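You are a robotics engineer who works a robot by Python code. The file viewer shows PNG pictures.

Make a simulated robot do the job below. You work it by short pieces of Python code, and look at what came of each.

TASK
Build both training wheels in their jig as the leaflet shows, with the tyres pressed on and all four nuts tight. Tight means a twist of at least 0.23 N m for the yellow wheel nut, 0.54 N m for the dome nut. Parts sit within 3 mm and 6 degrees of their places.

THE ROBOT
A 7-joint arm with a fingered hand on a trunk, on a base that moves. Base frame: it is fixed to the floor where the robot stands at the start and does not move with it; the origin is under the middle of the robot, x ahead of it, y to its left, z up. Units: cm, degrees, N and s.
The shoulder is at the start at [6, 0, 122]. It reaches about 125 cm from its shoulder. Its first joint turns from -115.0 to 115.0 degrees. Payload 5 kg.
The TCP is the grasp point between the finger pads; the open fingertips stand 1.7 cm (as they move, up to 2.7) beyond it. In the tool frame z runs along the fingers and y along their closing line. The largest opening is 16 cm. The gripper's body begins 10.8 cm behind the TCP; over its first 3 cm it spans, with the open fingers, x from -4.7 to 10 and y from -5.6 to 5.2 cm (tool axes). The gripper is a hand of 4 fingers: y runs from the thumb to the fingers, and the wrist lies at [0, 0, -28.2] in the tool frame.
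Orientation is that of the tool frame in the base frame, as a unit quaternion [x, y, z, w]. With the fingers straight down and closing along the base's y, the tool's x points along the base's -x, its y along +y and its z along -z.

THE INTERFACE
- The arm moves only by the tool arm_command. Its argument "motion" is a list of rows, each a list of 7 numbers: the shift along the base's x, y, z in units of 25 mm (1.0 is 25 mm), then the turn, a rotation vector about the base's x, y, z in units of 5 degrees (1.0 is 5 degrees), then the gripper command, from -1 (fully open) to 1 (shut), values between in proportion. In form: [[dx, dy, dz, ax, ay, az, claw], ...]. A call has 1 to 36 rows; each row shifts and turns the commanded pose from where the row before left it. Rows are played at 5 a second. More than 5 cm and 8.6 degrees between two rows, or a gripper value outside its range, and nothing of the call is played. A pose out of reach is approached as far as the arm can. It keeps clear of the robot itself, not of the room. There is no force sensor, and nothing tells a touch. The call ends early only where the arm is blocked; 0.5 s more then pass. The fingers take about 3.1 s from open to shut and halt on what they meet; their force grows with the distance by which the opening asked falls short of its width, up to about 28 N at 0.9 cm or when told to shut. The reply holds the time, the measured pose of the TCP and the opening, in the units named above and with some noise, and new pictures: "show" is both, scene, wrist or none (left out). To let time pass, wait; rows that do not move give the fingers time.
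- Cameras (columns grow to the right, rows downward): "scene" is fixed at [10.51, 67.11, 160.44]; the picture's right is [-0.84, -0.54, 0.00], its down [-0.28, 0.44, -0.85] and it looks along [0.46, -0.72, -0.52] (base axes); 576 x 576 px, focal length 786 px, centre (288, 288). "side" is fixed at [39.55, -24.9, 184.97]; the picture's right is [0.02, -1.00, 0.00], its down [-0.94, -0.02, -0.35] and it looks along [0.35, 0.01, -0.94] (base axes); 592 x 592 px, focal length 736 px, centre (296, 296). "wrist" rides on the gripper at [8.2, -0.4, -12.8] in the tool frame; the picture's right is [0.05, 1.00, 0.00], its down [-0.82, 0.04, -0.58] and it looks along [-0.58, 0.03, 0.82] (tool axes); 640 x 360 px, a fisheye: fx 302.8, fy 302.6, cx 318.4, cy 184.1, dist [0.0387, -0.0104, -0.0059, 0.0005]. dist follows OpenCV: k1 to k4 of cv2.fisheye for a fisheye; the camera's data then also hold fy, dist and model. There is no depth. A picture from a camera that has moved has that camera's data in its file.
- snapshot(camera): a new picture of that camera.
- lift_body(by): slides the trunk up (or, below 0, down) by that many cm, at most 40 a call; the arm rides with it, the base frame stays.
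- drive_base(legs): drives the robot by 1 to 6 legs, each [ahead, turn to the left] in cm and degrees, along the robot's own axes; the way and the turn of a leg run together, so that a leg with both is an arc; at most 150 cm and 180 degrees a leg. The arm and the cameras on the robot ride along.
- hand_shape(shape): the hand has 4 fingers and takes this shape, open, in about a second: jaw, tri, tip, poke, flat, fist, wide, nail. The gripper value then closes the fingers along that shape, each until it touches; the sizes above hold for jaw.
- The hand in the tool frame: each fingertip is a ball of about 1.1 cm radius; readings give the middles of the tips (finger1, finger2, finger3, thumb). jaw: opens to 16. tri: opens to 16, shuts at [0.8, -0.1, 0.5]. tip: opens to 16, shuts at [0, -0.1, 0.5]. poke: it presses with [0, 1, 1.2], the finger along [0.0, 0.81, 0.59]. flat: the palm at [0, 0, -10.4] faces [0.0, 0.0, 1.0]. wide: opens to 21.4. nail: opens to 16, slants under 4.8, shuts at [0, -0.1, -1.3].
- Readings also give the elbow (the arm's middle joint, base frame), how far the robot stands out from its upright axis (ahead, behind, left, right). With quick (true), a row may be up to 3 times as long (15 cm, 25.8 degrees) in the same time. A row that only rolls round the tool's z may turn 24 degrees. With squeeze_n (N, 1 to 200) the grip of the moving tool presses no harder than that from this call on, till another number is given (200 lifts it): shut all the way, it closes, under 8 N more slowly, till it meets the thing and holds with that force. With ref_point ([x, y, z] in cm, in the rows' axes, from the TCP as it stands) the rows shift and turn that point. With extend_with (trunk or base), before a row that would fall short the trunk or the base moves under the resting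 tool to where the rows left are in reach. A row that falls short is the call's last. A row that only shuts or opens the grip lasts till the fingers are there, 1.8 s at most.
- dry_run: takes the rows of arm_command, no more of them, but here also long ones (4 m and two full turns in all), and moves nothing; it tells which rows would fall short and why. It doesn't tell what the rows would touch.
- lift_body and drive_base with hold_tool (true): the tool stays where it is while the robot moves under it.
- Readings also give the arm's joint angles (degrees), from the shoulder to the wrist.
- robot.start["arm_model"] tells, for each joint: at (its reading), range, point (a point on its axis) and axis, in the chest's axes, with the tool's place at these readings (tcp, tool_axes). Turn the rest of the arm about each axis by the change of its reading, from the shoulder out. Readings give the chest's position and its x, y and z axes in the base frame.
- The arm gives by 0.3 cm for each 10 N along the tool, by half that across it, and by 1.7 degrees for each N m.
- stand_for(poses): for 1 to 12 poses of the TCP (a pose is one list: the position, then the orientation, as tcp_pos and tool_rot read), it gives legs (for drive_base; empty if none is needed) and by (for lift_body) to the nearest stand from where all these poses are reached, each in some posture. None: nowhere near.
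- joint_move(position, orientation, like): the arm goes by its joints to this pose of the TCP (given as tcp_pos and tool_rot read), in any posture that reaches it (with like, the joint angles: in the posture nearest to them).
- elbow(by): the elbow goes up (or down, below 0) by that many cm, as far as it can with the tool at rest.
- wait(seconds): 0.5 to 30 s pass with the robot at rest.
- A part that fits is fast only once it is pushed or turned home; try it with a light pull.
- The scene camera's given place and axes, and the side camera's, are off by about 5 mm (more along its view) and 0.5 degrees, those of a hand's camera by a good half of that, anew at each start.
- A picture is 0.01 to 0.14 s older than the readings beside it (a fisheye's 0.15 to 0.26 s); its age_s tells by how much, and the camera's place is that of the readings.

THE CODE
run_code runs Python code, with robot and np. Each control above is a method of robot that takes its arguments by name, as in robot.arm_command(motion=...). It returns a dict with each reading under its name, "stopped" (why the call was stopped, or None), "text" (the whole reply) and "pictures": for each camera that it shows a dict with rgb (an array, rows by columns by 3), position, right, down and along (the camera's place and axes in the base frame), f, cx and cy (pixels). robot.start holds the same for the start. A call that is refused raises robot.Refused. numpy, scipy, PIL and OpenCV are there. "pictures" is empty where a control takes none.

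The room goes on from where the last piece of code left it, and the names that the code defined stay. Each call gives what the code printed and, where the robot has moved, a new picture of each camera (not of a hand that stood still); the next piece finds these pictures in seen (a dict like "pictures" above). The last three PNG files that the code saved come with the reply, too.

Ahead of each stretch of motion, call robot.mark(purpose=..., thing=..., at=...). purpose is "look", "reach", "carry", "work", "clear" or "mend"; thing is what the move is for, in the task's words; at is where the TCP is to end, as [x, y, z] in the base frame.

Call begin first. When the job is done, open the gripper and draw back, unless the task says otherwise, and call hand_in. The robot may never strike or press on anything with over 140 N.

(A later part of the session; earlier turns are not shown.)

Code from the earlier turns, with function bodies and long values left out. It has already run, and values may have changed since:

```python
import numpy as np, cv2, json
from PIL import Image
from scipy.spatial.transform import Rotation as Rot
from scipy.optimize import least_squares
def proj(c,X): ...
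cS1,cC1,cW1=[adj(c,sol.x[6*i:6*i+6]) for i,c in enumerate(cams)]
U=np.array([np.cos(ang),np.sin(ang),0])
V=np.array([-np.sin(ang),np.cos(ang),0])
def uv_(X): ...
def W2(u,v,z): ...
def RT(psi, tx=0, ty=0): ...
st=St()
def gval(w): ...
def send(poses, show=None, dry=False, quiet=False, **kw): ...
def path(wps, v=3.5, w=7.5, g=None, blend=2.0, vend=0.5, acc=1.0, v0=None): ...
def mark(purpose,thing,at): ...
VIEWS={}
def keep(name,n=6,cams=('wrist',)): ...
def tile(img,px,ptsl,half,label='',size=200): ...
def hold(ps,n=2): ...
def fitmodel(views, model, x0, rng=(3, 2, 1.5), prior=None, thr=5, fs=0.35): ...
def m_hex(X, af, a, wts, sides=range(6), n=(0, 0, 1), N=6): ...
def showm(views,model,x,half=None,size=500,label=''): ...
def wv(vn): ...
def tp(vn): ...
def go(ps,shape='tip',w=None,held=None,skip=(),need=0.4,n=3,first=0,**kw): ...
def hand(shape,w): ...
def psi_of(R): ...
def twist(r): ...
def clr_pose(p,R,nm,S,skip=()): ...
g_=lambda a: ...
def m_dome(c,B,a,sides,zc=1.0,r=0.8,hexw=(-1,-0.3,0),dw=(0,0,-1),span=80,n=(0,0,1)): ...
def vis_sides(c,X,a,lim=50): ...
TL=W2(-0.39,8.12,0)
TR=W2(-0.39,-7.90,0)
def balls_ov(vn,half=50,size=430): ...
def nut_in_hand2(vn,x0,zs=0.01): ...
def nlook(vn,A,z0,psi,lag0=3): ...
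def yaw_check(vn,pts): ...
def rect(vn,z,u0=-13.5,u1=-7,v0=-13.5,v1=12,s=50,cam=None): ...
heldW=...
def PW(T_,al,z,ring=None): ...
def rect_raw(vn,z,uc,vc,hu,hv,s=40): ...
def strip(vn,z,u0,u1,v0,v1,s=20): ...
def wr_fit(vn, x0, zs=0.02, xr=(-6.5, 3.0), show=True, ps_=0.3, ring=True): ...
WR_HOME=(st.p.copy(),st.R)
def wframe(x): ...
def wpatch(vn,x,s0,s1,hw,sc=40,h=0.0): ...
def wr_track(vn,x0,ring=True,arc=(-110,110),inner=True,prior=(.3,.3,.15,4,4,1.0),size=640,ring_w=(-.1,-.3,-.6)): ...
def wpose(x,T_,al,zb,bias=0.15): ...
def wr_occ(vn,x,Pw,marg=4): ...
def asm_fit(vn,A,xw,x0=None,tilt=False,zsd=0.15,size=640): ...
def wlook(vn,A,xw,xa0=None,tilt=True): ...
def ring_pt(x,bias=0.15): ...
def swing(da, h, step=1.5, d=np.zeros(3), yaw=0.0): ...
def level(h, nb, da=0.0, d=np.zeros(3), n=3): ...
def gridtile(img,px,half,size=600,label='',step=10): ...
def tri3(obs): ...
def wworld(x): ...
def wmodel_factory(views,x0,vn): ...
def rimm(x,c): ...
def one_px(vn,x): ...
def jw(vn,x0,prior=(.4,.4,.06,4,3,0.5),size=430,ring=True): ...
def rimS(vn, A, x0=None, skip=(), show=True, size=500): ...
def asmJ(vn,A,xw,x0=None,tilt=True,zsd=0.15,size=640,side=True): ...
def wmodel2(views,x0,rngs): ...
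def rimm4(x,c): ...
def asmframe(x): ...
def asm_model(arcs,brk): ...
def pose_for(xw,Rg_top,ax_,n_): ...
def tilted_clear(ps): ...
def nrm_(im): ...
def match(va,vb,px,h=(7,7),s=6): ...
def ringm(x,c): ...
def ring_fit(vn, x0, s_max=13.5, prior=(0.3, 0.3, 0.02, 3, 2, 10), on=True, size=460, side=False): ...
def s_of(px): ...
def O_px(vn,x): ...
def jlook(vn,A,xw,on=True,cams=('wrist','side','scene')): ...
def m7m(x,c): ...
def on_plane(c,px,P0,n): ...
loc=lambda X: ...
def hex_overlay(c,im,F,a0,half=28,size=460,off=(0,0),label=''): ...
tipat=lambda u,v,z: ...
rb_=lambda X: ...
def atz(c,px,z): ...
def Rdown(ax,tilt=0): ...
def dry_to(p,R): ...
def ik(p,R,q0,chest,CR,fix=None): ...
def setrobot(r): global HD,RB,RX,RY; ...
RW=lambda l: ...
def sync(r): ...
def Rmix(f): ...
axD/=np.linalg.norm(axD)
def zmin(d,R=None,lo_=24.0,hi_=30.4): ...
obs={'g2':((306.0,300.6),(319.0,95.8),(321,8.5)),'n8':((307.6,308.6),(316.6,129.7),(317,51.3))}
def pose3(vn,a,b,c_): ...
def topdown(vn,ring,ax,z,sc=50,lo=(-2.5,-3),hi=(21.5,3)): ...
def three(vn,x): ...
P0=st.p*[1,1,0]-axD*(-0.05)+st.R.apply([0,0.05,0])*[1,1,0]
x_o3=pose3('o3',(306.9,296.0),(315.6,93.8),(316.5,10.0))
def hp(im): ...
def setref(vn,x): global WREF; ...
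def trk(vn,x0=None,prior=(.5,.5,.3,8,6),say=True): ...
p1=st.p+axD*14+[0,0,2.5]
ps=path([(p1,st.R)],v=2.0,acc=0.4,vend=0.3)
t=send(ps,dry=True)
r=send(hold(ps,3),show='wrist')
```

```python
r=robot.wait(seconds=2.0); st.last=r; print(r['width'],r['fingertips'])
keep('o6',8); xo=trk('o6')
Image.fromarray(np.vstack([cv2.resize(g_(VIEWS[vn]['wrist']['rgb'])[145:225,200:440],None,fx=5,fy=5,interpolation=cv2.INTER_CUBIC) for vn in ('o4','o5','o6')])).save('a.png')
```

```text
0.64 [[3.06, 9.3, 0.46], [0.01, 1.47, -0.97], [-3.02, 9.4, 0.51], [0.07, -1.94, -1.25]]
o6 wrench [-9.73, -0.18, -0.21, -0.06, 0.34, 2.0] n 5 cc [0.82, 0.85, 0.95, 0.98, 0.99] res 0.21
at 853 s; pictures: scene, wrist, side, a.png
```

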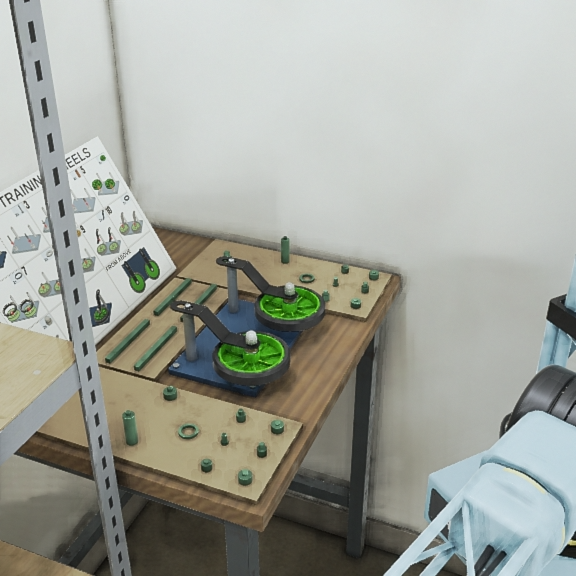

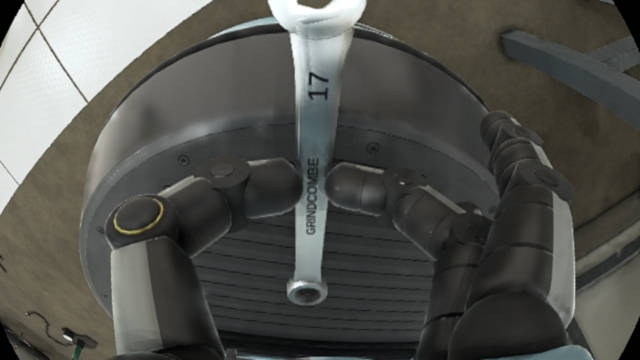

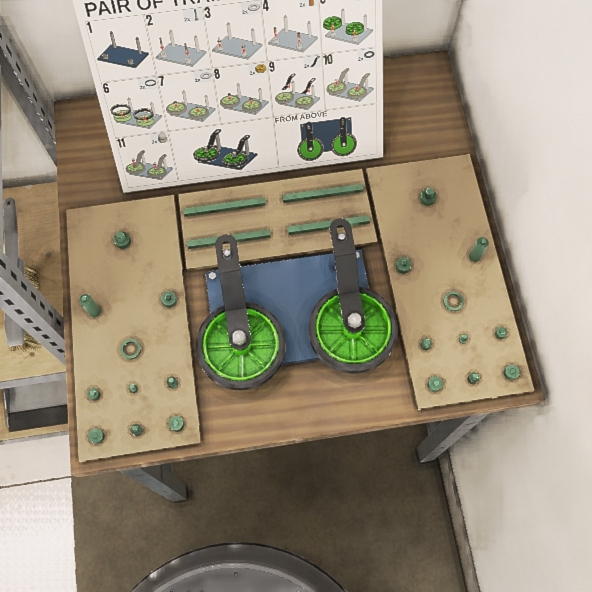

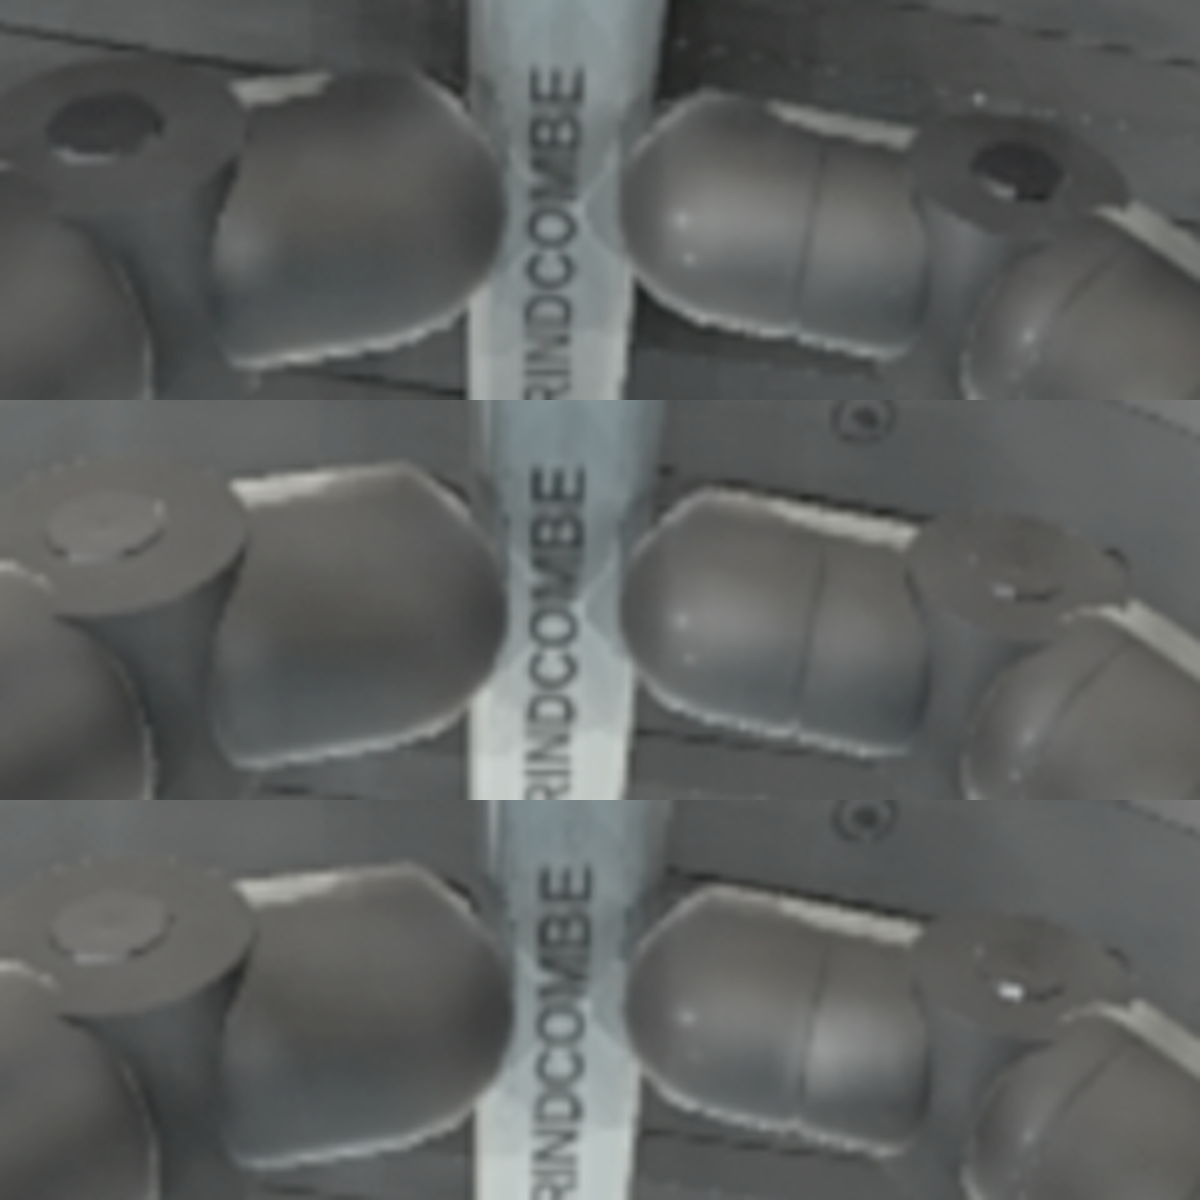

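```python
pH,RH=WR_HOME; print(uv_(pH),psi_of(RH))
mark('mend','wrench back to the table',pH+[0,0,0.65])
Rup=Rot.from_euler('z',-60,degrees=True)*st.R
wps=[(RW((38,6.5,45)),Rot.from_euler('z',-8,degrees=True)*st.R),(RW((43,5,76)),Rup)]
ps=path(wps,v=3.0,w=5,acc=0.5,blend=6,vend=0.4); t=send(ps,dry=True); print(len(ps),t[:300]); assert t.startswith('every row')
r=send(hold(ps,3),show='wrist'); print(r['fingertips'],rb_(np.array(r['elbow'])),r['chest position'])
keep('o7',6); xo=trk('o7')
```

```text
[-10.54  -0.35  80.1 ] 88.99999999999997
22 every row is in reach
fingertips at the last pose, as now bent (base frame): [[36.4, 18.2, 76.0], [32.1, 25.6, 77.1], [30.5, 17.1, 75.9], [31.5, 28.8, 77.3]]
t 858.2 stop None bench [-30.68  57.24  76.02] err [-0.25  0.04  0.02] rerr [0.11 0.11 0.19] w 0.61 q [-25.7, 17.3, -18.8, 143.6, 12.0, 22.1, 136.8] elbow [-44.36  43.48 145.45]
[[3.06, 9.3, 0.46], [-0.02, 1.27, -1.02], [-3.02, 9.4, 0.51], [0.07, -1.94, -1.25]] [ 23.6   7.1 145.4] [14.84, -12.8, 99.28]
o7 wrench [-9.71, -0.2, -0.2, 0.06, 0.36, 2.0] n 5 cc [0.92, 0.85, 0.95, 0.98, 0.99] res 0.19
at 858 s; pictures: scene, wrist, side
```

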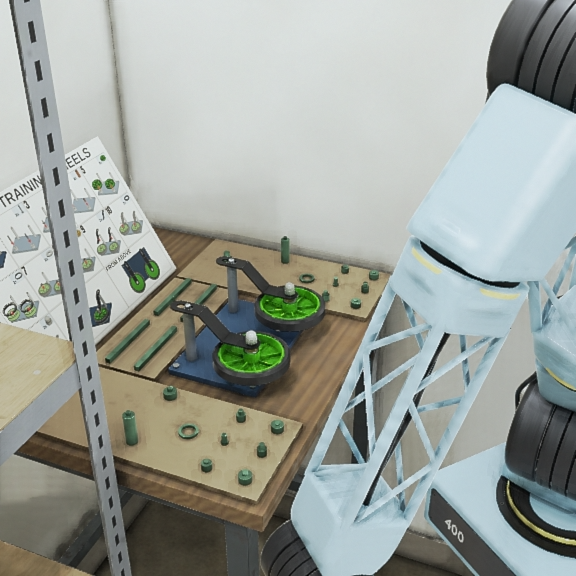

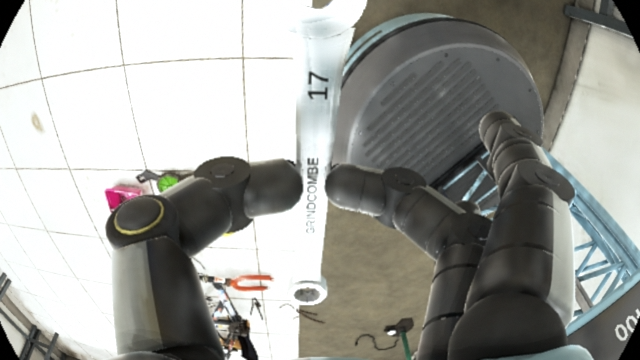

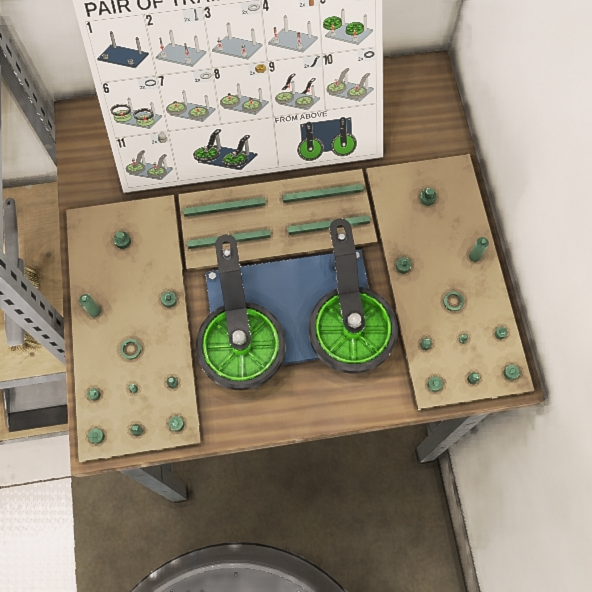

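```python
off_p=st.R.inv().apply(st.p-np.array(st.last['tcp_pos']))
r=robot.lift_body(by=22.7); sync(r); print(r['width'],r['tcp_pos'],r['stands out'])
assert r['width']>0.5
r=robot.drive_base(legs=[[0,-61.5]]); sync(r); print(r['text'])
r=robot.wait(seconds=0.5); sync(r)
keep('o8',8,cams=('wrist','side','scene')); xo=trk('o8'); print(uv_(st.p),psi_of(st.R),r['width'])
```

```text
0.61 [31.78, 26.9, 98.4] [51.3, 31.0, 35.0, 35.0]
t: 865.0
tcp_pos: [57.83, -8.57, 98.51]
tool_rot: [0.902, -0.431, -0.007, 0.015]
width: 0.61
shape: nail
fingertips: [[3.06, 9.3, 0.46], [-0.02, 1.27, -1.02], [-3.02, 9.4, 0.51], [0.07, -1.94, -1.25]]
joint angles: [-26.0, 17.1, -19.2, 143.5, 12.0, 22.4, 136.7]
elbow: [38.06, -6.19, 168.15]
trunk travel left (down, up): [-57.2, 41.8]
robot x, y, heading: [14.53, -13.09, -0.6]
stands out: [51.3, 31.0, 35.0, 35.0]
chest position: [14.8, -12.95, 121.72]
chest axes: [[0.9999, -0.0113, -0.0002], [0.0113, 0.9999, -0.0001], [0.0002, 0.0001, 1.0]]
o8 wrench [-9.72, -0.21, -0.17, -0.14, 0.63, 2.0] n 5 cc [0.8, 0.76, 0.92, 0.98, 0.98] res 0.14
[-10.73  17.84  98.51] -240.67712878336377 0.61
at 866 s; pictures: scene, wrist, side
```

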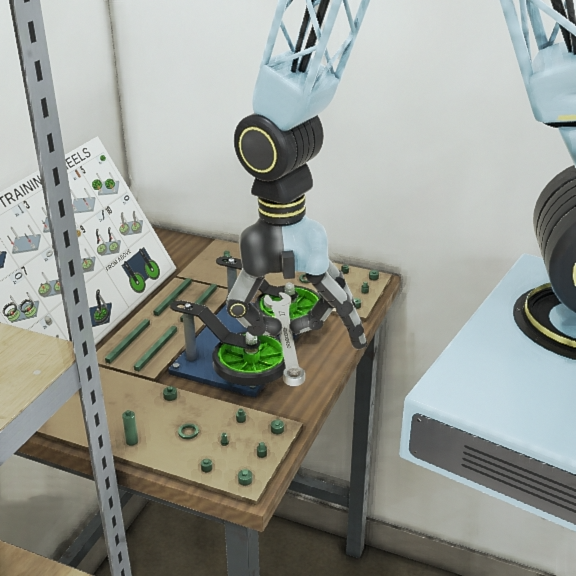

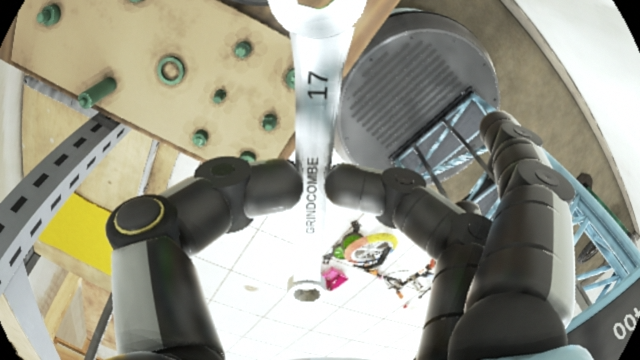

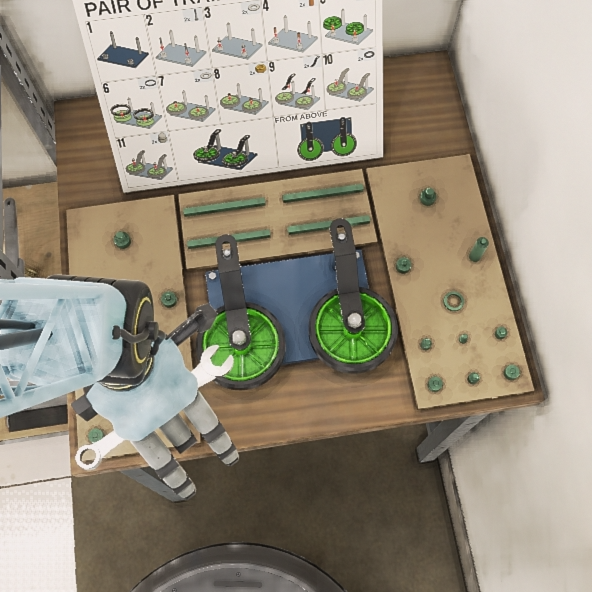

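```python
Rd=RT(-271,-1); pd=W2(-10.5,-0.4,80.82)
wps=[(W2(-10.6,3,90),RT(-268,-1)),(pd+[0,0,3.0],Rd),(pd,Rd)]
ps=path(wps,v=2.6,w=5,acc=0.5,blend=3,vend=0.25)
hW=heldW.copy(); hW[:,2]+=0.4
r=go(ps,'nail',w=0.6,held=hW,skip=('table',),need=0.3,n=3); print(r['fingertips'],twist(r))
keep('o9',8); xo=trk('o9'); print(uv_(tp('o9')[0]))
```

```text
16 rows [((0.38, 'thumb', 15), 'asmR')]
t 869.4 stop None bench [-10.45  -0.14  80.85] err [0.01 0.26 0.03] rerr [ 0.19 -0.18 -0.02] w 0.61 q [15.4, 43.6, -2.3, 135.1, 33.5, 2.5, 120.1] elbow [-14.04   2.78 154.78]
[[3.06, 9.3, 0.46], [-0.02, 1.27, -1.02], [-3.02, 9.4, 0.51], [0.07, -1.94, -1.25]] [ 0.25 -0.17 -0.1 ]
o9 wrench [-9.7, -0.22, -0.21, -0.04, 0.27, 2.0] n 4 cc [0.94, 0.9, 0.99, 0.98] res 0.03
[-10.45  -0.14  80.85]
at 869 s; pictures: scene, wrist, side
```

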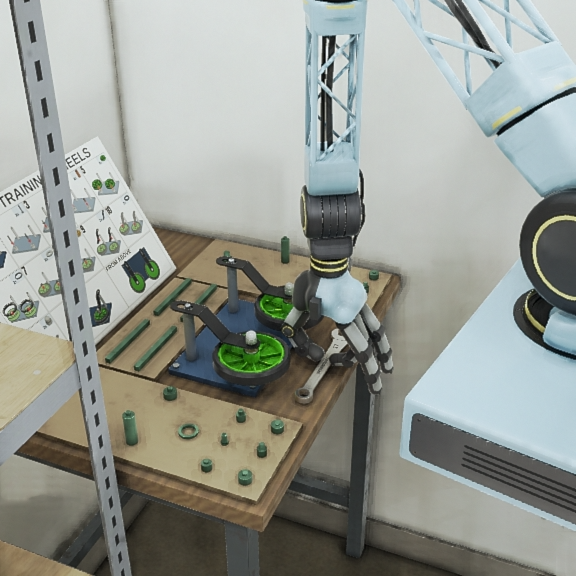

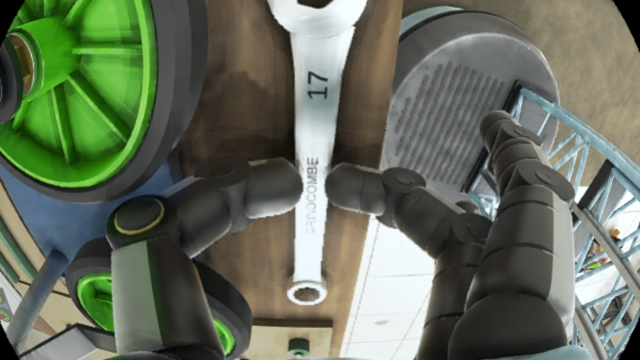

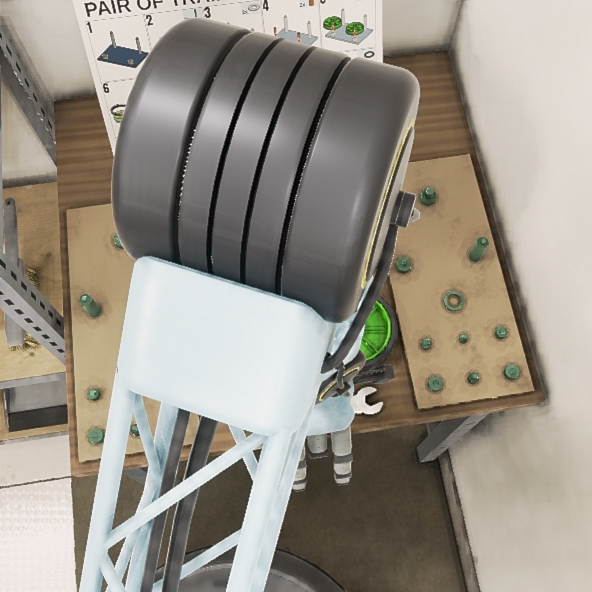

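```python
mark('reach','wrench',W2(-10.5,-0.35,80.1))
g=gval(2.8); r=send([(st.p-[0,0,0.05],st.R,1.0),(st.p-[0,0,0.05],st.R,g)],quiet=True); r=send([(st.p,st.R,g)],quiet=True); print(r['width'],r['fingertips'])
p0=st.p.copy(); R0=RT(-271,0); rv=(R0*st.R.inv()).as_rotvec()
ps=[(p0*[1,1,0]+[0,0,z]-0.03*U*f,Rot.from_rotvec(rv*f)*st.R,g) for f,z in ((0.4,80.5),(0.8,80.22),(1,80.08))]
r=send(hold(ps,3),show='wrist'); print(r['fingertips'],twist(r))
keep('p1',8); xo=trk('p1',[-9.7,-0.2,-0.8,0,0.3,0]); x_=trk('g2',[-9.64,-0.19,-0.8,0.5,0.1,0])
# the head's outline from the deck pictures
c,im=wv('n7'); p,R=tp('n7'); zt=30.72
rg=atz(c,(309.8,272.8),zt+0.35); on=atz(c,(318.6,105.6),zt); print(np.linalg.norm(on-rg)); ax_=(on-rg)*[1,1,0]; ax_/=np.linalg.norm(ax_); rg=on-14.08*ax_
A_=topdown('n7',rg,ax_,zt+0.13,140,lo=(15.5,-2.5),hi=(20.5,2.5))
c,im=wv('n8'); p,R=tp('n8'); zt=p[2]+0.41; rg=atz(c,obs['n8'][0],zt+0.35); on=atz(c,obs['n8'][1],zt); ax_=(on-rg)*[1,1,0]; ax_/=np.linalg.norm(ax_); rg=on-14.08*ax_
B_=topdown('n8',rg,ax_,zt+0.13,140,lo=(15.5,-2.5),hi=(20.5,2.5))
Image.fromarray(np.hstack([A_,B_])).save('a.png')
```

```text
2.74 [[3.0, 12.43, -1.4], [0.03, 2.37, -1.08], [-2.95, 12.52, -1.52], [-0.04, -2.7, -1.4]]
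t 872.9 stop None bench [-10.57  -0.23  80.13] err [-0.06  0.16  0.05] rerr [ 0.1  -0.15  0.02] w 2.74 q [17.7, 44.3, 0.0, 135.5, 33.4, 0.0, 119.5] elbow [-14.53   1.74 154.39]
[[3.0, 12.43, -1.4], [0.03, 2.37, -1.08], [-2.95, 12.52, -1.52], [-0.04, -2.7, -1.4]] [-0.07 -0.09  0.06]
p1 wrench [-9.68, -0.3, -0.57, -0.2, 0.37, 0.0] n 4 cc [0.96, 0.75, 0.98, 0.99] res 0.12
g2 wrench [-9.68, -0.19, -0.72, 0.09, 0.51, 0.0] n 4 cc [0.95, 0.82, 0.98, 0.99] res 0.09
13.988152532160987
at 873 s; pictures: scene, wrist, side, a.png
```

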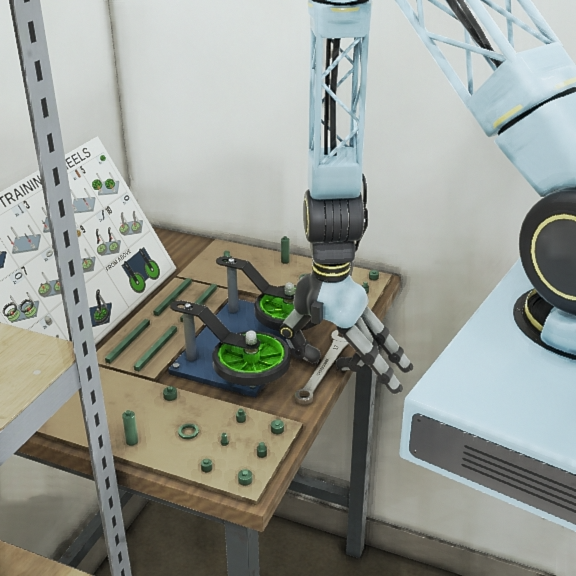

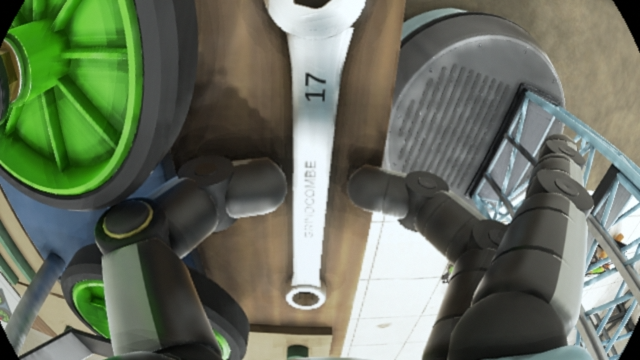

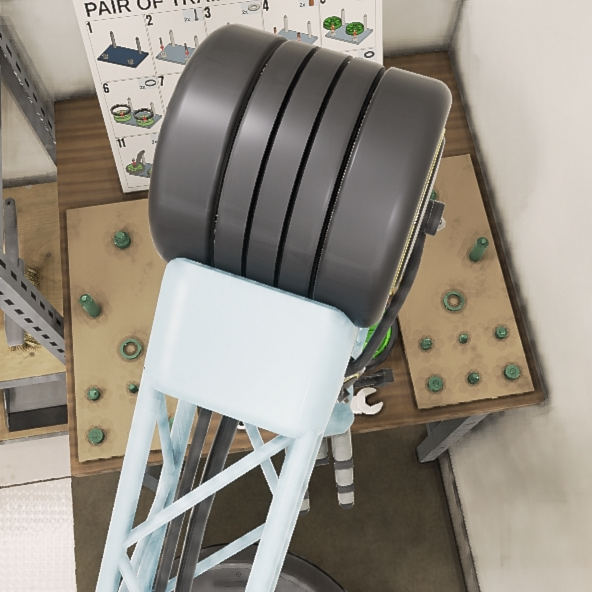

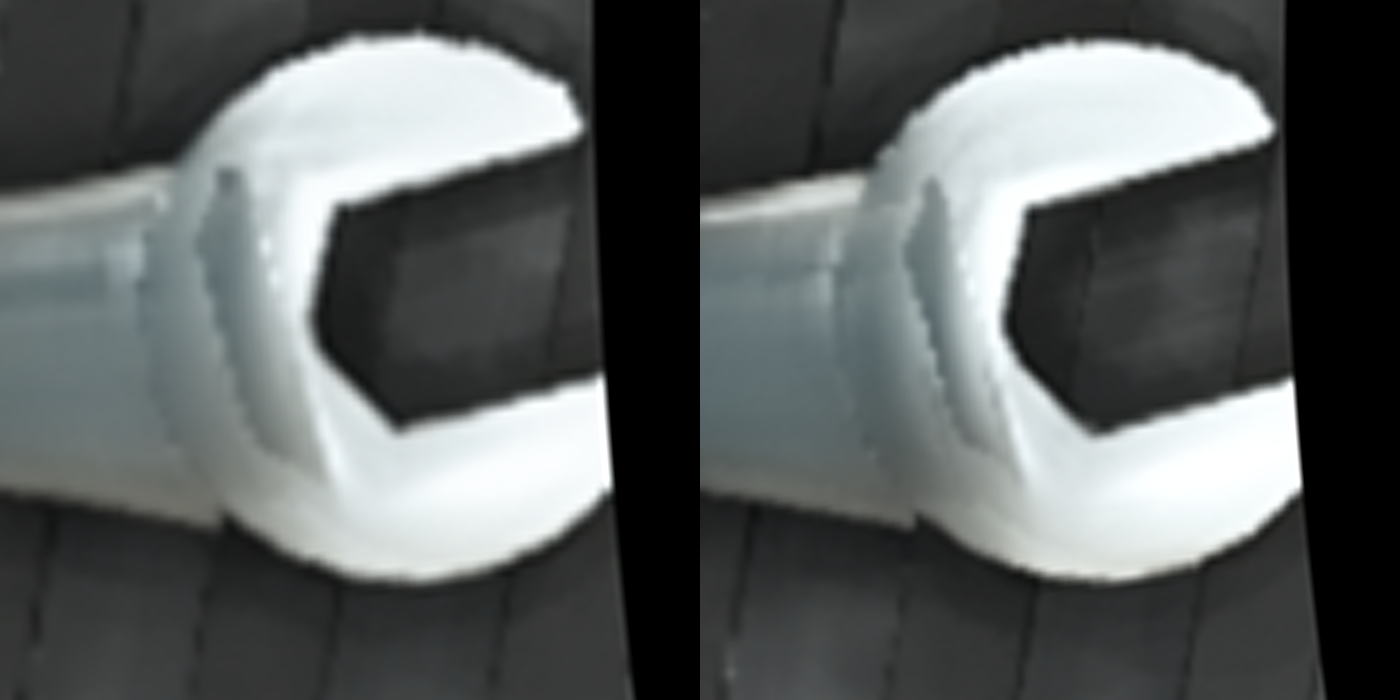

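```python
p_=st.p+[0,0,-0.13]+st.R.apply([0,-0.08,0])
r=send([(p_,st.R,st.g)]*3,show='wrist',quiet=True); keep('p2',8); x2_=trk('p2',xo); print(r['fingertips'])
r=send([(p_,st.R,1.0)]*2,quiet=True,squeeze_n=16); print(r['width'],r['fingertips'])
ps=[(p_+[0,0,dz],st.R,1.0) for dz in (0.25,0.7,1.2,1.5)]
r=send(hold(ps,1),quiet=True); print(r['width'],r['fingertips'])
r=send([(st.p,st.R,1.0)]*6,show='wrist',squeeze_n=200); print(r['width'],r['fingertips'])
keep('p3',8); x3_=trk('p3',xo); x_=trk('g5',xo); x_=trk('g6',xo); x_=trk('g13_2',[-9.6,-0.2,-0.5,-3,0,0]); x_=trk('g13_3',[-9.6,-0.2,-0.5,-1,0,0])
Image.fromarray(np.vstack([cv2.resize(g_(VIEWS[vn]['wrist']['rgb'])[145:225,200:440],None,fx=5,fy=5,interpolation=cv2.INTER_CUBIC) for vn in ('g6','g13_3','p3')])).save('a.png')
```

```text
p2 wrench [-9.65, -0.19, -0.66, -0.18, 0.54, 0.0] n 4 cc [0.95, 0.83, 0.97, 0.99] res 0.11
[[3.0, 12.43, -1.4], [0.03, 2.37, -1.08], [-2.95, 12.52, -1.52], [-0.04, -2.7, -1.4]]
1.0 [[3.04, 11.64, -0.94], [-0.03, 1.37, -1.16], [-2.97, 11.59, -0.89], [-0.06, -1.95, -1.39]]
0.74 [[3.05, 10.57, -0.14], [0.0, 1.43, -1.07], [-3.03, 10.53, -0.09], [-0.02, -1.91, -1.37]]
t 878.5 stop None bench [-10.51  -0.12  81.57] err [-0.11  0.27  0.12] rerr [ 0.06 -0.21  0.15] w 0.56 q [16.4, 42.5, -1.4, 136.0, 33.8, 1.7, 119.5] elbow [-15.09   2.8  155.59]
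0.56 [[2.96, 9.93, 0.13], [-0.01, 1.4, -1.0], [-2.98, 9.83, 0.13], [0.01, -1.84, -1.34]]
p3 wrench [-9.66, -0.14, -0.41, -0.67, -0.12, 0.0] n 5 cc [0.9, 0.8, 0.89, 0.97, 0.99] res 0.15
g5 wrench [-9.69, -0.12, -0.41, -0.71, 0.06, 0.0] n 5 cc [0.89, 0.66, 0.84, 0.98, 0.99] res 0.19
g6 wrench [-9.69, -0.17, -0.39, -0.68, 0.16, 0.0] n 5 cc [0.94, 0.79, 0.92, 0.98, 0.99] res 0.18
g13_2 wrench [-9.69, -0.36, -0.3, -1.71, 0.94, 0.0] n 4 cc [0.83, 0.95, 0.98, 0.99] res 0.10
g13_3 wrench [-9.7, -0.33, -0.32, -0.66, 1.11, 0.0] n 4 cc [0.95, 0.93, 0.98, 0.99] res 0.06
at 879 s; pictures: scene, wrist, side, a.png
```

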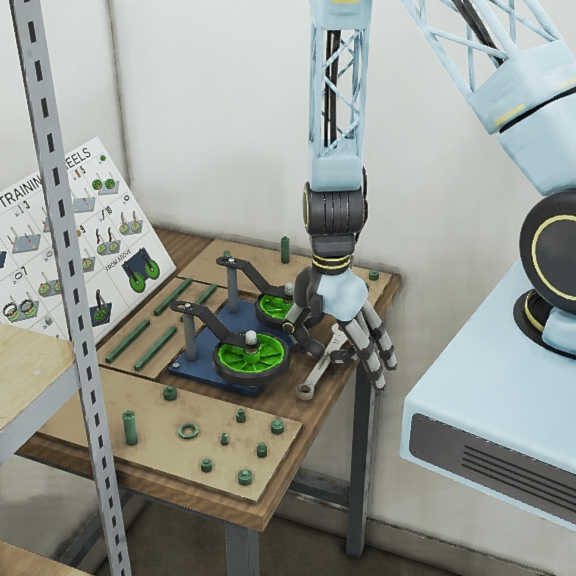

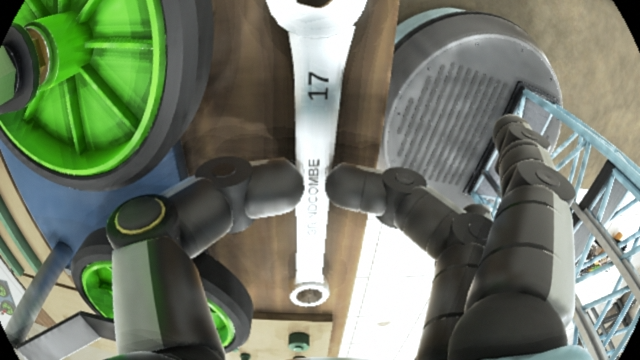

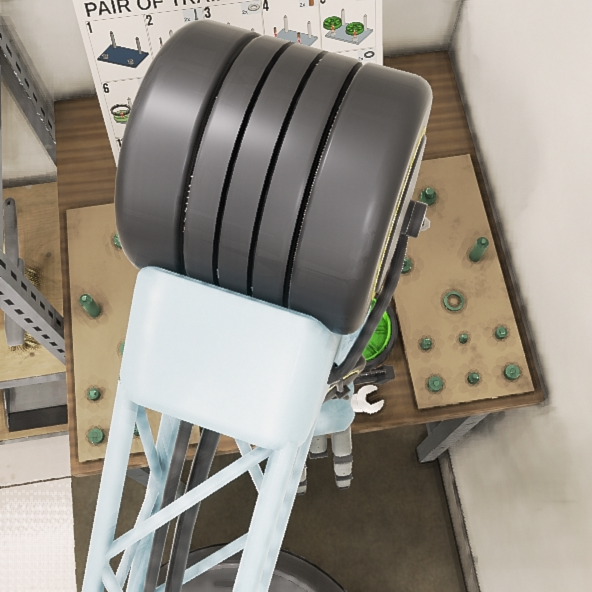

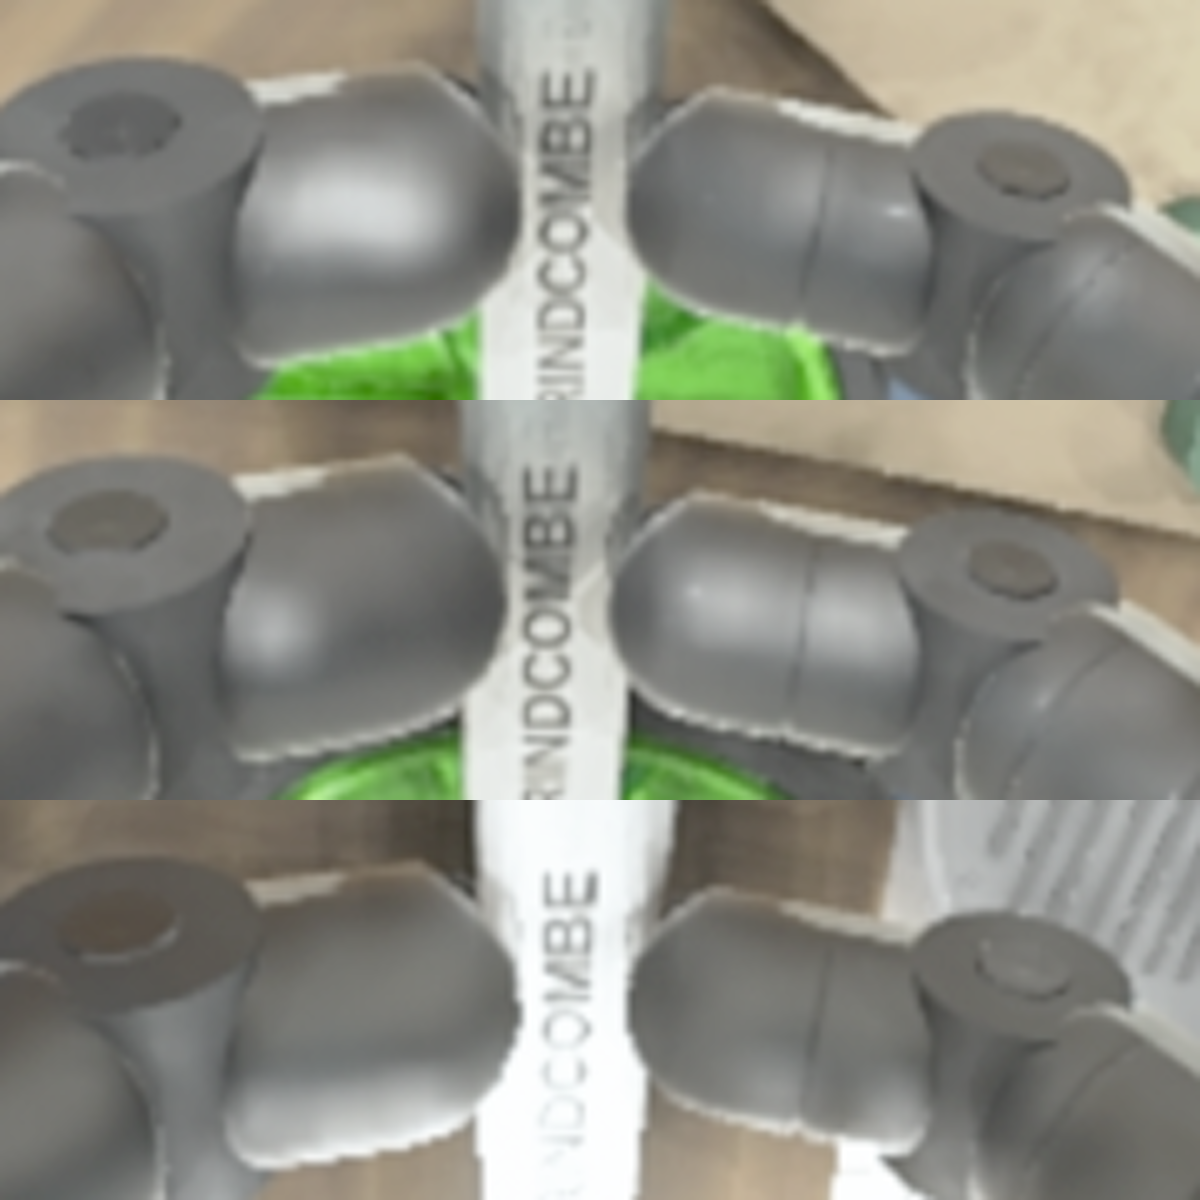

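```python
def roll_fit(vn,xw,size=420):
    c,im=wv(vn); p,R=tp(vn)
    def m(x,c):
        Rg,ax,n,sd=wframe(np.r_[xw[:5],x[2]]); C=Rg+0.33*n+x[0]*ax+x[1]*sd; o=[]
        e=lambda th,r:C+r*(np.outer(np.cos(th),ax)+np.outer(np.sin(th),sd))
        for th,r,w in ((np.linspace(95,265,36),1.375+x[3],(-.1,-.3,-.6)),(np.linspace(-180,174,60),0.90+x[4],(.3,.4,.3))):
            th=np.radians(th); o.append((p+R.apply(e(th,r)),R.apply(e(th+1e-3,1)-e(th,1))*1e3,np.tile(p+R.apply(C),(len(th),1)),w))
        return o
    x=fitmodel([(c,im)],m,[0,0,2,0,0],prior=[.3,.3,15,.05,.05],rng=(3,1.5,1.5),thr=4)
    return x[2],showm([(c,im)],m,x,half=28,size=size,label=vn)[0]
ts=[]
for vn,xw in (('p2',x2_),('p3',x3_),('g2',[-9.68,-0.19,-0.72,0.09,0.51,0]),('g5',[-9.69,-0.12,-0.41,-0.71,0.06,0]),('o3',x_o3),('o6',[-9.73,-0.18,-0.21,-0.06,0.34,2])):
    ro,t=roll_fit(vn,np.array(xw,float)); ts.append(t)
Image.fromarray(np.vstack([np.hstack(ts[:3]),np.hstack(ts[3:])])).save('a.png')
# right nut's corner from the pictures of its last look and from n3 (seen from afar)
print([k for k in VIEWS if k[0] in 'ef'])
ts=[tile(g_(VIEWS['n5']['side']['rgb']),proj(cS1,A+[0,0,88.7]),[],12,'n5',500) for A in (TL,TR)]
c,im=wv('n3'); ts.append(tile(g_(im),proj(c,TR+[0,0,88.6]),[],16,'n3',500)); Image.fromarray(np.hstack(ts)).save('b.png')
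```

```text
fit n 96 mad 0.14 inl 1.00 x [-0.096, -0.03, -0.875, 0.003, 0.022] sd [0.01, 0.006, 0.52, 0.011, 0.006]
fit n 96 mad 0.13 inl 0.98 x [-0.106, -0.041, 4.864, 0.001, 0.01] sd [0.01, 0.007, 0.546, 0.011, 0.006]
fit n 96 mad 0.13 inl 1.00 x [-0.098, -0.029, -0.392, 0.01, 0.014] sd [0.011, 0.006, 0.515, 0.01, 0.006]
fit n 96 mad 0.13 inl 1.00 x [-0.107, -0.045, 6.174, 0.01, 0.022] sd [0.01, 0.007, 0.511, 0.01, 0.006]
fit n 96 mad 0.09 inl 1.00 x [-0.117, -0.011, 2.022, 0.002, 0.035] sd [0.009, 0.006, 0.472, 0.009, 0.006]
fit n 96 mad 0.11 inl 0.94 x [-0.128, -0.023, 3.971, -0.008, 0.045] sd [0.01, 0.007, 0.515, 0.01, 0.007]
['e1', 'e2', 'e3', 'e4', 'e5', 'e6', 'e7a', 'e7', 'e8', 'e9', 'e10', 'e11', 'e12', 'e13', 'e14', 'e15', 'e16_0', 'e16_1', 'e16_2', 'e17', 'f1', 'f2', 'f3_0', 'f3_1', 'f3_2', 'f3_3', 'f3_4', 'f3_5', 'f3_6', 'f3_7', 'f3_8', 'f4']
at 879 s; pictures: a.png, b.png
```

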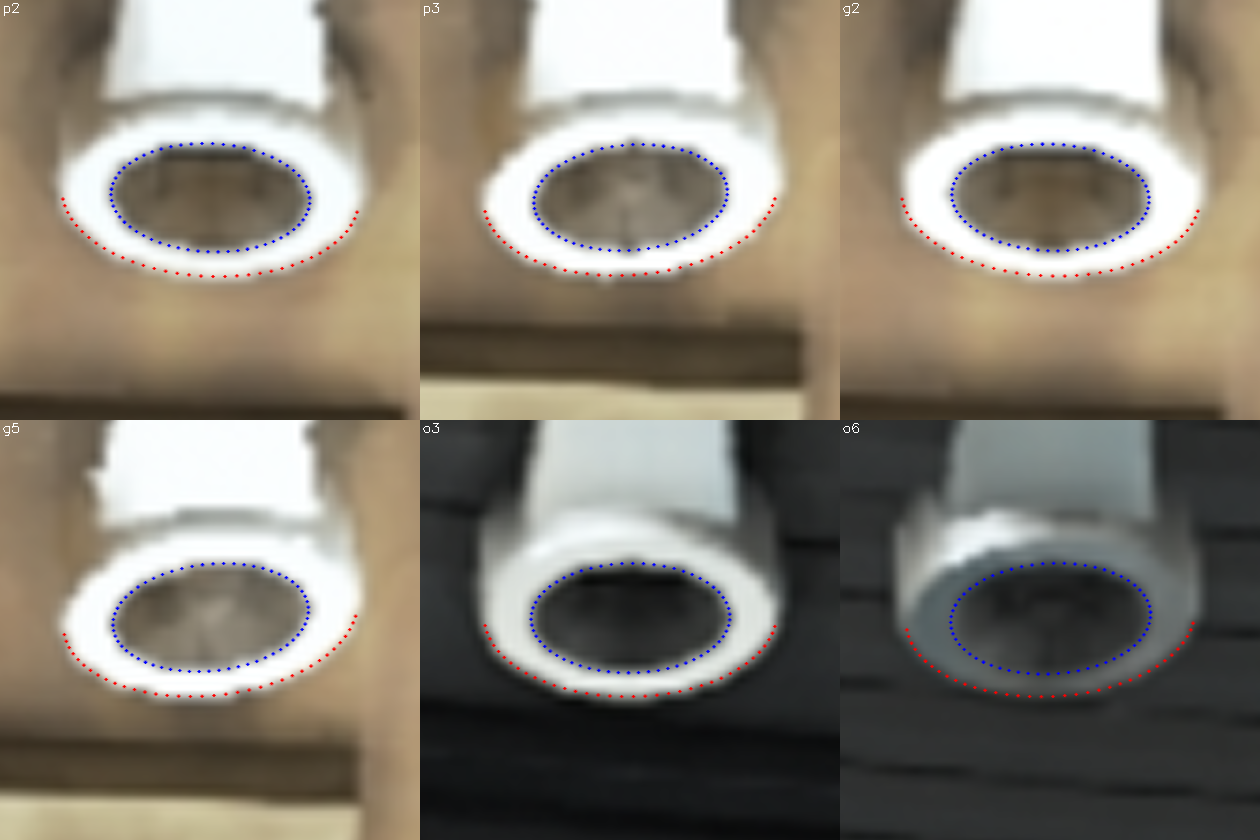

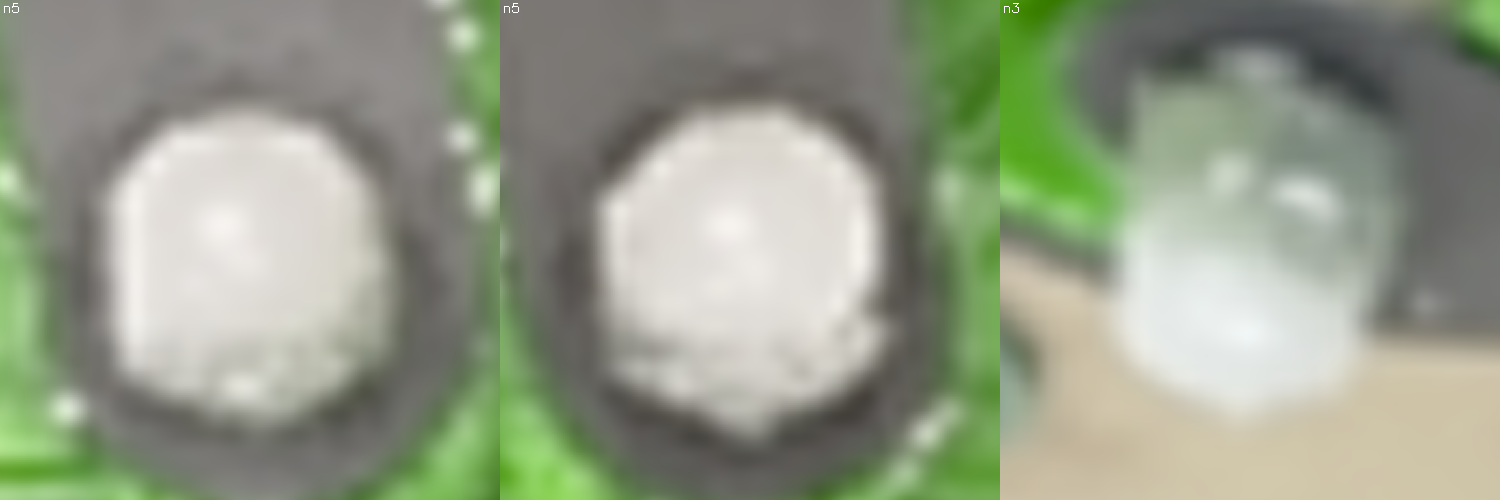

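```python
x=np.array([-9.69,-0.17,-0.39,-0.68,0.16,6.0])
for vn in ['g7','g8','g9_0','g10','g11']+['g12_%d'%i for i in range(9)]+['g13_%d'%i for i in range(4)]:
    x=trk(vn,x,say=False); x=trk(vn,x,prior=(.5,.5,.05,8,6),say=False); p,R=tp(vn); Rg,ax,n,sd=wframe(x); d=R.apply(ax); v=VIEWS[vn]; e=R.inv().apply(p-v['cmd'])
    rb=uv_(p+R.apply(Rg))
    print(vn,'hand %.1f'%(psi_of(v['R'])+180),'wrench %.1f'%np.degrees(np.arctan2(d@V,d@U)),np.round(x[:5],2),'twist %.2f'%(R*v['R'].inv()).as_rotvec(degrees=True)[2],'arm y err %.2f'%e[1],'ring',np.round(rb,2))
# nut corners in the fixed side camera
ims=VIEWS['n5']['side']['rgb']; ts=[]
for A,a0 in ((TL,-125),(TR,-1)):
    def m(x,c):
        P0=A*[1,1,0]+x[0]*U+x[1]*V; n=np.array([0,0,1.]); o=[m_hex(P0+n*87.95,1.7,x[2],None,vis_sides(c,P0+n*88,a0,80),N=7)]
        o+=m_dome(c,P0+n*87.89,x[2],[],1.18,0.815,span=80); return o
    x=fitmodel([(cS1,ims)],m,[0,0,a0],prior=[.3,.3,30],rng=(2,1.5),thr=2.5); ts.append(showm([(cS1,g_(ims))],m,x,half=12,size=500)[0])
Image.fromarray(np.hstack(ts)).save('a.png')
```

```text
g7 hand 131.5 wrench 132.1 [-9.7  -0.17 -0.37 -0.59  0.31] twist 0.06 arm y err -0.15 ring [-0.46  8.21 89.61]
g8 hand 131.5 wrench 132.1 [-9.68 -0.17 -0.4  -0.66  1.33] twist 0.06 arm y err -0.23 ring [-0.58  8.17 89.29]
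g9_0 hand 127.5 wrench 128.6 [-9.66 -0.18 -0.42 -0.66 -0.31] twist 0.36 arm y err -0.09 ring [-0.32  8.26 89.  ]
g10 hand 127.5 wrench 128.4 [-9.65 -0.17 -0.45 -0.72  1.57] twist 0.34 arm y err -0.12 ring [-0.48  8.37 88.82]
g11 hand 128.3 wrench 129.1 [-9.66 -0.18 -0.42 -0.62  0.37] twist 0.09 arm y err -0.11 ring [-0.44  8.25 88.53]
g12_0 hand 124.4 wrench 125.6 [-9.65 -0.19 -0.43 -0.71  0.23] twist 0.43 arm y err -0.14 ring [-0.4   8.27 88.47]
g12_1 hand 119.4 wrench 120.8 [-9.64 -0.19 -0.44 -0.89  0.03] twist 0.50 arm y err -0.15 ring [-0.34  8.24 88.44]
g12_2 hand 114.4 wrench 116.2 [-9.65 -0.2  -0.43 -1.17  0.1 ] twist 0.62 arm y err -0.27 ring [-0.42  8.26 88.48]
g12_3 hand 109.4 wrench 111.8 [-9.65 -0.21 -0.42 -1.49  0.06] twist 0.82 arm y err -0.19 ring [-0.33  8.25 88.58]
g12_4 hand 104.4 wrench 107.7 [-9.66 -0.21 -0.38 -2.23  0.6 ] twist 1.10 arm y err -0.29 ring [-0.32  8.15 88.52]
g12_5 hand 99.4 wrench 103.2 [-9.66 -0.23 -0.37 -2.92  0.85] twist 0.91 arm y err -0.17 ring [-0.25  8.25 88.58]
g12_6 hand 94.3 wrench 99.6 [-9.65 -0.24 -0.34 -4.37  0.62] twist 0.93 arm y err -0.51 ring [-0.5   8.3  88.42]
g12_7 hand 89.2 wrench 95.8 [-9.61 -0.27 -0.37 -5.56  0.06] twist 0.99 arm y err -0.42 ring [-0.38  8.27 88.47]
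g12_8 hand 84.1 wrench 92.2 [-9.6  -0.36 -0.33 -7.24  0.44] twist 0.87 arm y err -0.45 ring [-0.4   8.19 88.51]
g13_0 hand 89.0 wrench 94.3 [-9.65 -0.37 -0.29 -4.95  0.65] twist 0.39 arm y err -0.34 ring [-0.35  8.13 88.46]
g13_1 hand 93.3 wrench 96.4 [-9.67 -0.37 -0.3  -2.98  0.62] twist 0.13 arm y err -0.34 ring [-0.43  8.22 88.52]
g13_2 hand 96.8 wrench 98.8 [-9.7  -0.36 -0.28 -1.73  1.16] twist 0.28 arm y err -0.14 ring [-0.3   8.14 88.5 ]
g13_3 hand 100.3 wrench 101.3 [-9.71 -0.33 -0.3  -0.66  1.32] twist 0.36 arm y err -0.21 ring [-0.43  8.13 88.57]
fit n 39 mad 0.17 inl 1.00 x [-0.029, 0.016, -117.523] sd [0.018, 0.019, 4.905]
fit n 39 mad 0.19 inl 1.00 x [-0.032, 0.047, -5.405] sd [0.019, 0.02, 4.842]
at 879 s; pictures: a.png
```

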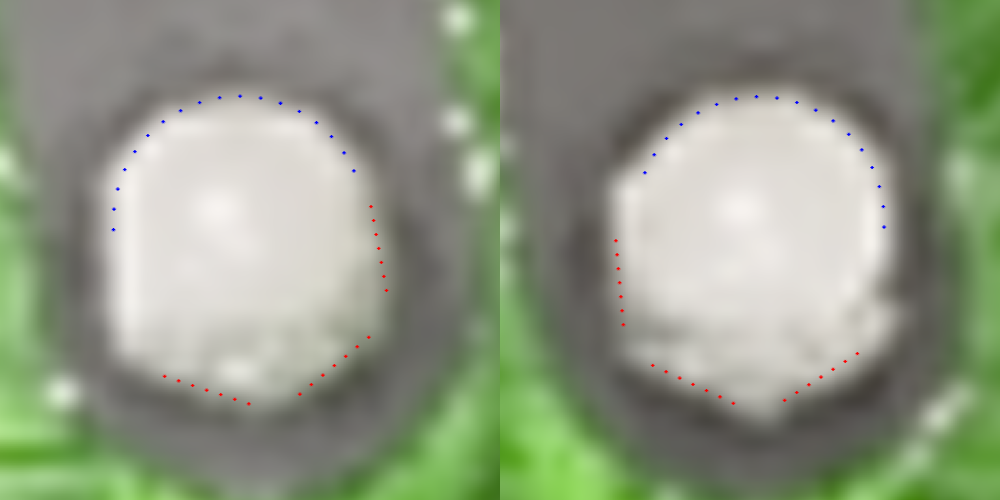

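```python
for k in ('g1','g2','g3','g4','g5','o9','p1','p2','p3'):
    p,R=tp(k); v=VIEWS[k]; print(k,'cam',np.round(uv_(p)-uv_(v['cmd']),2),np.round((R*v['R'].inv()).as_rotvec(degrees=True),2),'read',np.round(uv_(np.array(v['r']['tcp_pos']))-uv_(v['cmd']),2))
SLOT=16.0
def nutpt(x,bias=0.15): Rg,ax,n,sd=wframe(x); return Rg+18.62*ax-0.38*sd-0.2*n-np.array([bias,0,0])
def hpose(x,T_,al,back=0,zc=88.3,bias=0.15):
    Rg,ax,n,sd=wframe(x); d=-(np.cos(np.radians(al))*U+np.sin(np.radians(al))*V); z=np.array([0,0,1.])
    R=Rot.from_matrix(np.c_[d,z,np.cross(d,z)]@np.c_[ax,n,np.cross(ax,n)].T); sl=Rot.from_euler('z',SLOT,degrees=True).apply(d)
    return T_*[1,1,0]+[0,0,zc]-back*sl-R.apply(nutpt(x,bias)),R
XW2=np.array([-9.66,-0.14,-0.53,-0.67,-0.12,5.4])
def held_of(x):
    Rg,ax,n,sd=wframe(x); o=[np.r_[Rg+s*ax+t*sd-0.2*n,0.22] for s in np.arange(1.5,17,0.75) for t in (-0.65,0.65)]
    o+=[np.r_[Rg+0.9*(np.cos(a)*ax+np.sin(a)*sd)-0.2*n,0.5] for a in np.arange(0,6.28,0.785)]
    o+=[np.r_[Rg+(18.4+1.6*np.cos(a))*ax+(-0.29-1.6*np.sin(a))*sd-0.2*n,0.35] for a in np.radians(np.arange(16+48,16+313,22))]
    return np.array(o)
hW=held_of(XW2)
for al in (165,150,135,125,118):
    p_,R_=hpose(XW2,TR,al); nm,S=hand('nail',0.55); print(al,uv_(p_),round(psi_of(R_),1),clr_pose(p_,R_,nm,S),clr_pose(p_,R_,['held']*len(hW),hW,skip=('domeRa','axleR','nutR')))
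for al in (100,90,80):
    p_,R_=hpose(XW2,TL,al); print('L',al,uv_(p_),round(psi_of(R_),1),clr_pose(p_,R_,nm,S),clr_pose(p_,R_,['held']*len(hW),hW,skip=('domeLa','axleL','nutL')))
```

```text
g1 cam [0.04 0.17 0.04] [-0.04 -0.06  0.09] read [ 0.02 -0.05 -0.04]
g2 cam [-0.    0.09 -0.14] [-0.03 -0.05  0.45] read [-0.   -0.03 -0.04]
g3 cam [-0.02  0.16 -0.08] [-0.1   0.01  0.46] read [ 0.14  0.01 -0.06]
g4 cam [-0.06  0.13 -0.13] [ 0.03 -0.05  0.43] read [ 0.15  0.12 -0.17]
g5 cam [-0.06  0.13 -0.13] [ 0.03 -0.05  0.42] read [ 0.15  0.12 -0.17]
o9 cam [0.05 0.26 0.03] [ 0.19 -0.18 -0.02] read [0.24 0.1  0.01]
p1 cam [-0.04  0.17  0.05] [ 0.1  -0.15  0.02] read [0.11 0.16 0.05]
p2 cam [0.05 0.2  0.2 ] [ 0.03 -0.13 -0.07] read [0.08 0.11 0.15]
p3 cam [-0.06  0.28  0.12] [ 0.06 -0.21  0.15] read [0.06 0.13 0.02]
165 [-9.05 -6.17 87.99] -195.7 (2.75, 'thumb', 'asmR') (0.29, 'held', 'BLoR')
150 [-8.31 -3.99 87.99] -210.7 (2.75, 'thumb', 'asmR') (0.29, 'held', 'BLoR')
135 [-7.03 -2.07 87.99] -225.7 (2.76, 'thumb', 'asmR') (0.29, 'held', 'BLoR')
125 [-5.91 -1.01 87.99] -235.7 (2.43, 'thumb', 'asmL') (0.29, 'held', 'BLoR')
118 [-5.03 -0.39 87.99] -242.7 (2.26, 'thumb', 'asmL') (0.29, 'held', 'BLoR')
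L 100 [-2.48 16.7  87.99] -260.7 (2.79, 'thumb', 'asmL') (0.29, 'held', 'BLoL')
L 90 [-0.96 16.93 87.99] 89.3 (2.79, 'thumb', 'asmL') (0.29, 'held', 'BLoL')
L 80 [ 0.58 16.9  87.99] 79.3 (2.8, 'thumb', 'asmL') (0.29, 'held', 'BLoL')
at 879 s; pictures: none, as the robot has not moved
```

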